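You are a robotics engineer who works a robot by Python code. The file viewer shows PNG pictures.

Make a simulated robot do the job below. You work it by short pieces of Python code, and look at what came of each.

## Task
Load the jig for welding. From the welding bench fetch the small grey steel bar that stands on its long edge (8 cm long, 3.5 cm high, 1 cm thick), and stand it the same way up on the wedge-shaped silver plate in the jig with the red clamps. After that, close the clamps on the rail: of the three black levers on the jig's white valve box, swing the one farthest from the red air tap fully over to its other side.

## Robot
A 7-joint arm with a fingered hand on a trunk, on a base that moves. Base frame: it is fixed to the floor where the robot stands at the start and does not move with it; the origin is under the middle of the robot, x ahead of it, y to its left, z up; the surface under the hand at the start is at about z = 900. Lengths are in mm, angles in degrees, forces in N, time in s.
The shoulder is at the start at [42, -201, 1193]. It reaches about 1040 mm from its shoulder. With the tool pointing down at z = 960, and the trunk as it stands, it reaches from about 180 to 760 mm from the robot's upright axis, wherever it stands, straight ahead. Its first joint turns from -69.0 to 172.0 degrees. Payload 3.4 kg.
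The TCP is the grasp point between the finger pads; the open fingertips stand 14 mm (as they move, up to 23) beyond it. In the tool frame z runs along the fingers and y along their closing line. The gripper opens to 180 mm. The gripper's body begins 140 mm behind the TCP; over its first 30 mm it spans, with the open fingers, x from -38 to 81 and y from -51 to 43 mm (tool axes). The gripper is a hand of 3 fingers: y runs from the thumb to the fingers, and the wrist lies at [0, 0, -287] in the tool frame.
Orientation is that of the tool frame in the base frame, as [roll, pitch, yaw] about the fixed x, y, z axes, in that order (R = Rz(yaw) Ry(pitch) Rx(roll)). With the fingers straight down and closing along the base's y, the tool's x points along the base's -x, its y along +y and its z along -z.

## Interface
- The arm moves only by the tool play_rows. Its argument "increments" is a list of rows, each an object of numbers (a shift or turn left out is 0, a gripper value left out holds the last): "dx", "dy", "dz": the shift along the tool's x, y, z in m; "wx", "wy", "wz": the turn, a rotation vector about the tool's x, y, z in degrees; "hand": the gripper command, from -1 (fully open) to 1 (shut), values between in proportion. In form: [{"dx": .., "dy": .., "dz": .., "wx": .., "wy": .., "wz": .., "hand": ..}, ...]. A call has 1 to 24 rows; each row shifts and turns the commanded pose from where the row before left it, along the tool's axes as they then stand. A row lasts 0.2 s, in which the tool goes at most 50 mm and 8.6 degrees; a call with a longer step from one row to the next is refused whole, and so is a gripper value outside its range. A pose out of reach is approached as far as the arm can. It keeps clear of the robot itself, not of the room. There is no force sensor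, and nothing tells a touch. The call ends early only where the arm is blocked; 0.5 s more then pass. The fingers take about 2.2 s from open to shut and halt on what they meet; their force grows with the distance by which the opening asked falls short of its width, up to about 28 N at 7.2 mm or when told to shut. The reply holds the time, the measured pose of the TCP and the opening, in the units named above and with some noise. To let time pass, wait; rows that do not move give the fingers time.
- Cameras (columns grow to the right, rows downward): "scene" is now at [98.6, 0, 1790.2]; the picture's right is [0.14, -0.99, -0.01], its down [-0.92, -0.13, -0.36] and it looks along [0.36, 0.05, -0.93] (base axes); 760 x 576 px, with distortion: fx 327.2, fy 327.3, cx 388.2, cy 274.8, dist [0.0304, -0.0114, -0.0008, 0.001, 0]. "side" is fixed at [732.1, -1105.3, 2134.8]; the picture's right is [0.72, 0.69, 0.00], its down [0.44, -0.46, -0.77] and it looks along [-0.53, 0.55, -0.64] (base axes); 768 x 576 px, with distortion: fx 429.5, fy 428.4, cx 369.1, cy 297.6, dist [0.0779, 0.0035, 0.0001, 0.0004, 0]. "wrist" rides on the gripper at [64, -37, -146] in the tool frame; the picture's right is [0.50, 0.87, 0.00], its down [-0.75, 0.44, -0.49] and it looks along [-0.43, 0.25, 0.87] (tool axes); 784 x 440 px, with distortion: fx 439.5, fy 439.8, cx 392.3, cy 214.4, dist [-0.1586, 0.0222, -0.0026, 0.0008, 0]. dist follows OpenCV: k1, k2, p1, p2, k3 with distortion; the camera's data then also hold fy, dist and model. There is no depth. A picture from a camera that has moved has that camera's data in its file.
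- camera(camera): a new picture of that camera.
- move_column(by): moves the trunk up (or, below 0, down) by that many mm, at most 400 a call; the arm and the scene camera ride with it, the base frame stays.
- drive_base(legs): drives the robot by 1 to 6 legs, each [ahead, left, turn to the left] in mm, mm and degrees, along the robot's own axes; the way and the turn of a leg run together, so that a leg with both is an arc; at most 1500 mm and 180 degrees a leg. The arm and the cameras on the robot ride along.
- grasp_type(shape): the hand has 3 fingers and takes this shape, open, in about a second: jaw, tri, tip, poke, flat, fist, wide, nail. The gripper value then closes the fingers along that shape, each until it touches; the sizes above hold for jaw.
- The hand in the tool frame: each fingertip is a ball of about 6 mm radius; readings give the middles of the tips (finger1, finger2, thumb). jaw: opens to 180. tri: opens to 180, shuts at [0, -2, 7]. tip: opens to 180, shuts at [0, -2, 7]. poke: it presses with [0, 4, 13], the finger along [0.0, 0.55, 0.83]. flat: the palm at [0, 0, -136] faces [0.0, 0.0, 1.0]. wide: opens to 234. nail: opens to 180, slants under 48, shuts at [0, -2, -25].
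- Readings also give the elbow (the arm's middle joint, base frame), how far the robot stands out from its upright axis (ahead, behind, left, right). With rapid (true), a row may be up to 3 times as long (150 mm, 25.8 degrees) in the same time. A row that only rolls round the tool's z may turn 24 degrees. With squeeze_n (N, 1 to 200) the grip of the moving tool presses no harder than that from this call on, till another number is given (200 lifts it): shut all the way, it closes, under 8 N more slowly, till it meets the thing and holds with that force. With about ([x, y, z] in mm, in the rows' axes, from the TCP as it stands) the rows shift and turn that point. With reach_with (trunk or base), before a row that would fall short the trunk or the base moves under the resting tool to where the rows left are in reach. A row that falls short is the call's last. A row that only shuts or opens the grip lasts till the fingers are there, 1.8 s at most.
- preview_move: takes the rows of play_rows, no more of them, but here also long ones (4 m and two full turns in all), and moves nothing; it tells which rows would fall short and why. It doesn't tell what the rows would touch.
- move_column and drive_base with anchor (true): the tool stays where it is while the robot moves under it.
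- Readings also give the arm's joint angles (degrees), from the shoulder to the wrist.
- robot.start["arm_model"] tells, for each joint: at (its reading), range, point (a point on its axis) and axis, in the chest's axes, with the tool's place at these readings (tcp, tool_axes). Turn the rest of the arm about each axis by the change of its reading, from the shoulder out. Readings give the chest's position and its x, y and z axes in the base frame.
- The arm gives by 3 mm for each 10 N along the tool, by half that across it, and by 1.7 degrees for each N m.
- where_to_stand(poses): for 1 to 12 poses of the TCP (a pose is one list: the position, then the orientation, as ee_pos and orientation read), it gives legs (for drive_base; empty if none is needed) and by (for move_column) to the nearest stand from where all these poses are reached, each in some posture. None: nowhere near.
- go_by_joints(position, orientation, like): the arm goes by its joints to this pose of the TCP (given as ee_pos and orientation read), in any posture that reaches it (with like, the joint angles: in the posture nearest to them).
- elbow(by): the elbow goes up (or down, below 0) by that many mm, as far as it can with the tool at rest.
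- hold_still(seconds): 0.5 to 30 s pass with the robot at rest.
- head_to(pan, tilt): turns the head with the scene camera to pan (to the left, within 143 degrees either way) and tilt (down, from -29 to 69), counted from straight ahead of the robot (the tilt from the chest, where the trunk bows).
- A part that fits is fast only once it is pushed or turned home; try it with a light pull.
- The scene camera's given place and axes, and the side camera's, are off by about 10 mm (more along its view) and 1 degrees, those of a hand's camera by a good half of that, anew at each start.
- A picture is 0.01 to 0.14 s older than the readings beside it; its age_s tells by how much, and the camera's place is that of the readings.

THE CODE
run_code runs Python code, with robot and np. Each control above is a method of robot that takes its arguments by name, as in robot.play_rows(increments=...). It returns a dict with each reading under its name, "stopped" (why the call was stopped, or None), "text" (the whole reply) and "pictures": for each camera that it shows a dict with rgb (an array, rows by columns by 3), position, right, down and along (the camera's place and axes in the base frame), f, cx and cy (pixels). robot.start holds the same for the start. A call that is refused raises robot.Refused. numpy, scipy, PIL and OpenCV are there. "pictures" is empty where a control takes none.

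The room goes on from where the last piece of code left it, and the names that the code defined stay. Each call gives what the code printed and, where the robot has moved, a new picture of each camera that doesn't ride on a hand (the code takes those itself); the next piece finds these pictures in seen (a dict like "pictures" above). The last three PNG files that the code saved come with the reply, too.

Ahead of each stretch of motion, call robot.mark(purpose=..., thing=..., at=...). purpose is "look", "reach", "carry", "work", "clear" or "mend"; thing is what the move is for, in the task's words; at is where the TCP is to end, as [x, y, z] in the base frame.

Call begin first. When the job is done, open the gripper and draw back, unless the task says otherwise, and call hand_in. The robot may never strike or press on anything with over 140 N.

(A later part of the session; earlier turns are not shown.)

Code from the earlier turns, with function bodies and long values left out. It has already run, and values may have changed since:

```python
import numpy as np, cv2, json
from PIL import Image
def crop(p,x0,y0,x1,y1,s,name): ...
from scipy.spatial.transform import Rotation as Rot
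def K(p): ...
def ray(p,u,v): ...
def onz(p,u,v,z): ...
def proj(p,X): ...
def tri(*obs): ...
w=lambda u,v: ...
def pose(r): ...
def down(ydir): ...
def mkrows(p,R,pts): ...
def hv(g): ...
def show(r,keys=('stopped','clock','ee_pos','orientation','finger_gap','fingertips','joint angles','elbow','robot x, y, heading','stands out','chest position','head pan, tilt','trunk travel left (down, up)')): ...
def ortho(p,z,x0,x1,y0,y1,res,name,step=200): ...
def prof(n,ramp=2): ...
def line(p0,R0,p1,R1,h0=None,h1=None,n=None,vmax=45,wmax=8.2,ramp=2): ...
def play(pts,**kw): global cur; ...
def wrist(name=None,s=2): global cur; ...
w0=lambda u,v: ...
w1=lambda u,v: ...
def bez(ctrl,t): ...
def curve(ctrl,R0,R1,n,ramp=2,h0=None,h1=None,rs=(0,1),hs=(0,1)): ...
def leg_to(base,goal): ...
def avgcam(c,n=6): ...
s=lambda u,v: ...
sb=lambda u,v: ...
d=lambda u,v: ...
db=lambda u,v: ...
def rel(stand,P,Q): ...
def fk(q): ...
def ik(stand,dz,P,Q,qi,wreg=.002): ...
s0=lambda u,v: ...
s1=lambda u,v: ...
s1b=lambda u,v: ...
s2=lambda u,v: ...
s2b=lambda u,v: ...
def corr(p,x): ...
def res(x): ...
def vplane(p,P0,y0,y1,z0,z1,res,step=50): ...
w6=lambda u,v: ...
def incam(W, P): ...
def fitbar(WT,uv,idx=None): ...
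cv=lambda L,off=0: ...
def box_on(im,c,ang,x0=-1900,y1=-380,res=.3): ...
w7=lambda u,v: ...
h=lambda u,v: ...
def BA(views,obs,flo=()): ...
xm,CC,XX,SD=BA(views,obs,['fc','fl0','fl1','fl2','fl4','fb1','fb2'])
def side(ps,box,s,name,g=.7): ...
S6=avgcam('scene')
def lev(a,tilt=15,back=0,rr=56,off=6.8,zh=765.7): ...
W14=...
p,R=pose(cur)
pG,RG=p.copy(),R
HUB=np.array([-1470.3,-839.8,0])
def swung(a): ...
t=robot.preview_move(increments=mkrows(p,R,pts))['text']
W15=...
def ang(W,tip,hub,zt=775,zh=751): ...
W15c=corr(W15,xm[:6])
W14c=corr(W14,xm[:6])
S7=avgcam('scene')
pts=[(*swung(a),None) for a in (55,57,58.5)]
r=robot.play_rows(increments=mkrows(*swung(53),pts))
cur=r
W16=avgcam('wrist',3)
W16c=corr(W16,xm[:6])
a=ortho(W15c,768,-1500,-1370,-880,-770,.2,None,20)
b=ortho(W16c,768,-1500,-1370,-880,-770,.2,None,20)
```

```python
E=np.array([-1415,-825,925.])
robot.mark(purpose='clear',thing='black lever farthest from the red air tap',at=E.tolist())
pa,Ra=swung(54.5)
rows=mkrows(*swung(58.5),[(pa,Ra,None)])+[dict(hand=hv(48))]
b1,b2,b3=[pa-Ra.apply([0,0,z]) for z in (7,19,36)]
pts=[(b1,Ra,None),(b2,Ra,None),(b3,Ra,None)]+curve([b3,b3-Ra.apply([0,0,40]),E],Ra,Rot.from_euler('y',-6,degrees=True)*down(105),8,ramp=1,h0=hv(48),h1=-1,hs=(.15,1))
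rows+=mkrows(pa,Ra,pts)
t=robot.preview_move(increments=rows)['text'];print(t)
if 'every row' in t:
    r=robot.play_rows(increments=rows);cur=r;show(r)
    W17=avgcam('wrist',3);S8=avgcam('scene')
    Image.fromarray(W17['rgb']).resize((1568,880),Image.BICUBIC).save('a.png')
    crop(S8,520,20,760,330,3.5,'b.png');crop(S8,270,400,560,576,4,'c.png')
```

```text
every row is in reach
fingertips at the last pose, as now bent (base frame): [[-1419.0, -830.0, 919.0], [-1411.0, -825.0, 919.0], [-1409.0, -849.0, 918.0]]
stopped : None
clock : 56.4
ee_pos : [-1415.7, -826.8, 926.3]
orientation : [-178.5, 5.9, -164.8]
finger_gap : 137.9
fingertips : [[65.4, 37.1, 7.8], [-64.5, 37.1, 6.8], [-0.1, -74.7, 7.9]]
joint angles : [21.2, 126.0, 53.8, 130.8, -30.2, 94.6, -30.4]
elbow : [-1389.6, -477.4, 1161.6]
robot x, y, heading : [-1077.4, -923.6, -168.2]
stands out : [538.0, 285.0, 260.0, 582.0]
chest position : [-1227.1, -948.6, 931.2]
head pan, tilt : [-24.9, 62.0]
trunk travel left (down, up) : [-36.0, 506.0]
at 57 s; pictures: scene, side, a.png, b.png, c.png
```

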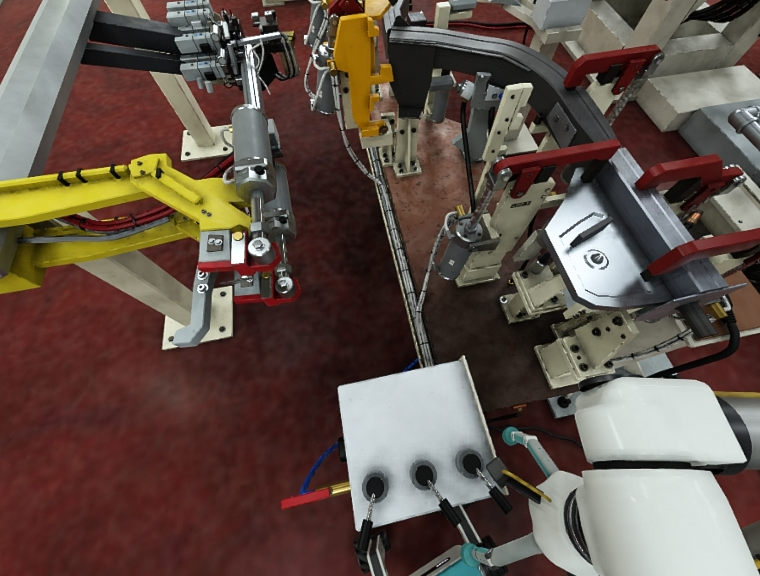

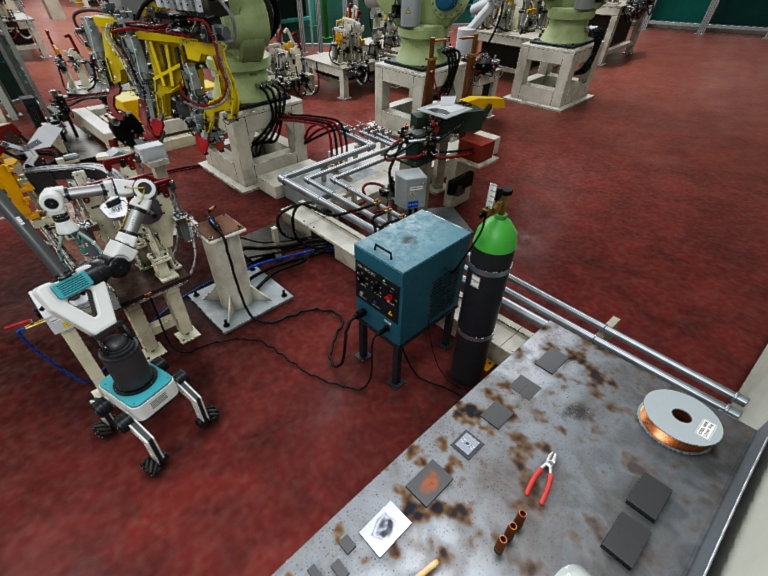

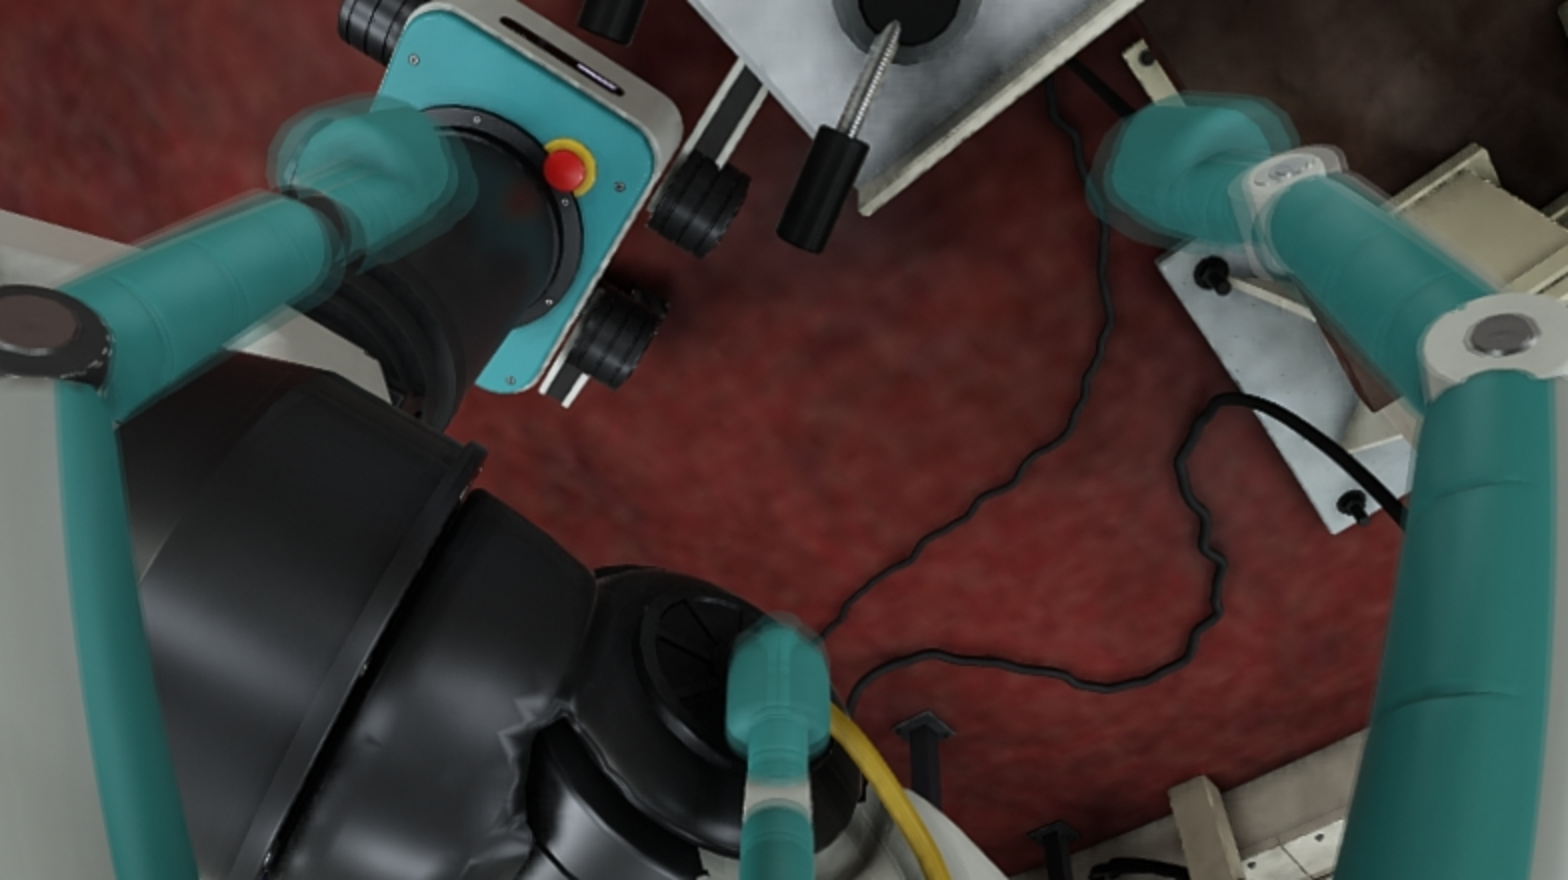

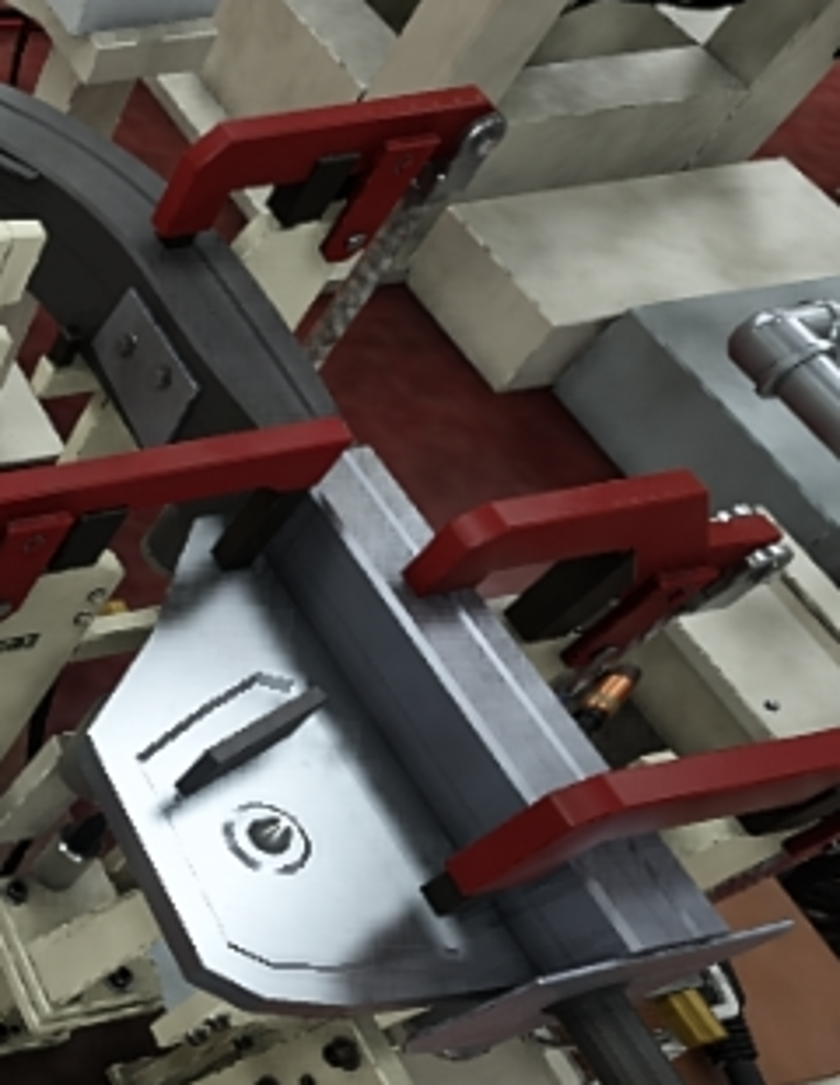

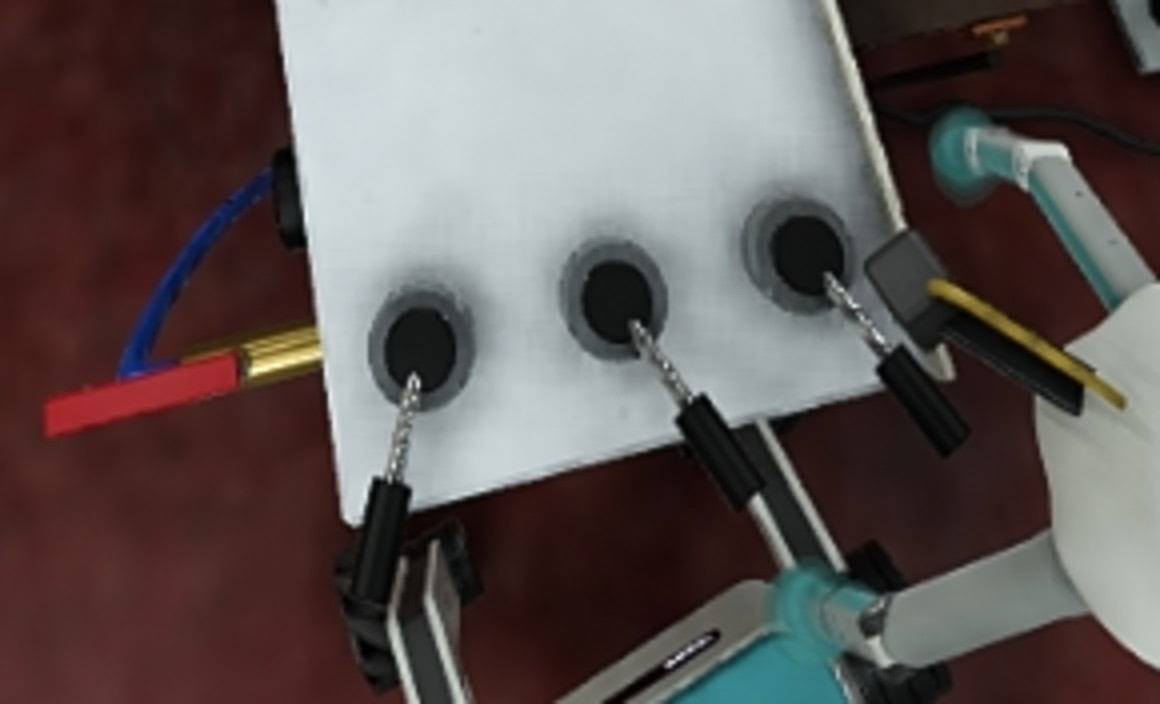

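```python
S8c=corr(S8,xm[6:]);g=lambda u,v:(270+u/4-.5,400+v/4-.5)
for n,hb,tp in [(1,(420,345),(374,600)),(2,(617,300),(749,497)),(3,(808,254),(955,441))]:
    a=onz(S8c,*g(*tp),775);b=onz(S8c,*g(*hb),752);print(n,a,b,round(np.degrees(np.arctan2(a[1]-b[1],a[0]-b[0]))+3,1))
S9=avgcam('scene',3);side([S6,S9],(540,180,660,300),6,'a.png',1)
print(robot.camera(camera='wrist').get('finger_gap'))
```

```text
1 [-1398.5 -1069.4   775. ] [-1479.8 -1030.9   752. ] -22.3
2 [-1392.4  -902.6   775. ] [-1474.   -935.2   752. ] 24.7
3 [-1389.  -807.   775.] [-1469.5  -839.6   752. ] 25.0
None
at 57 s; pictures: a.png
```

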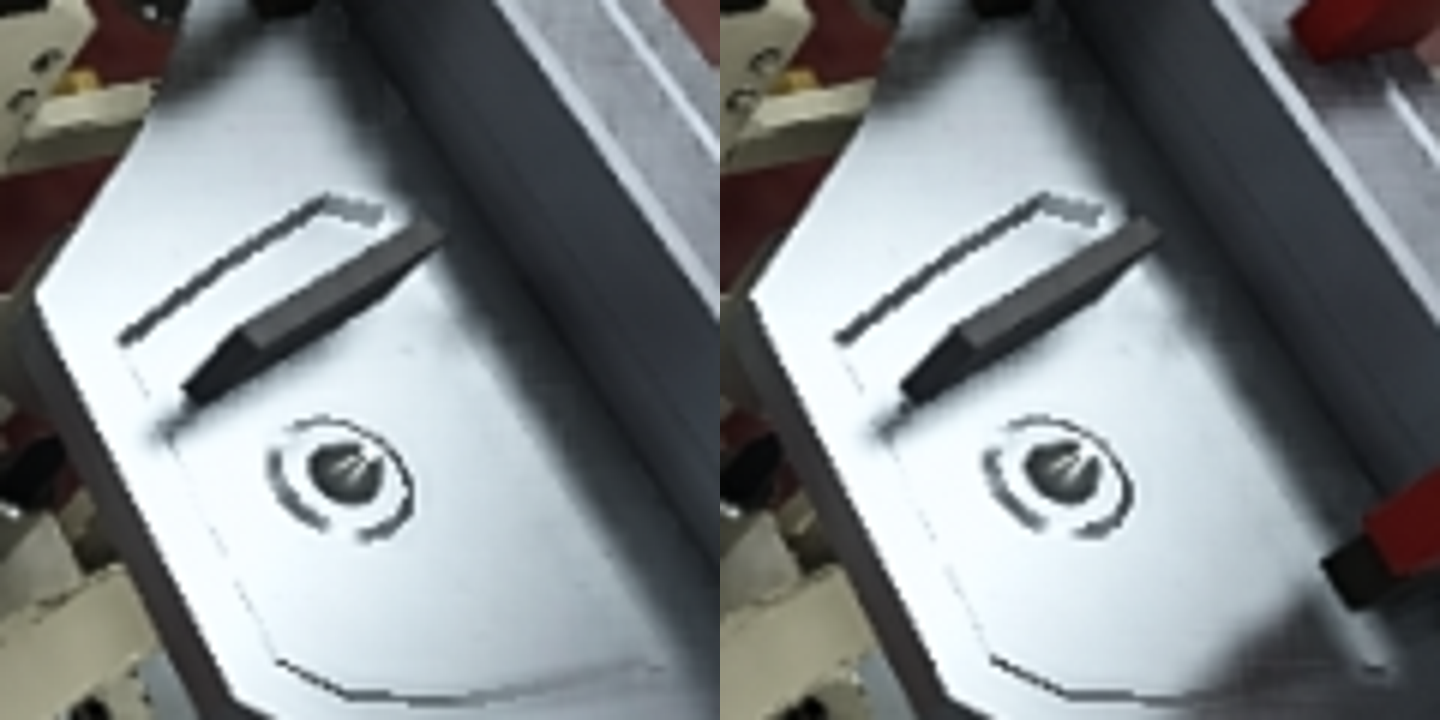

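Request:
hand_in()

```text
Handed in.
```

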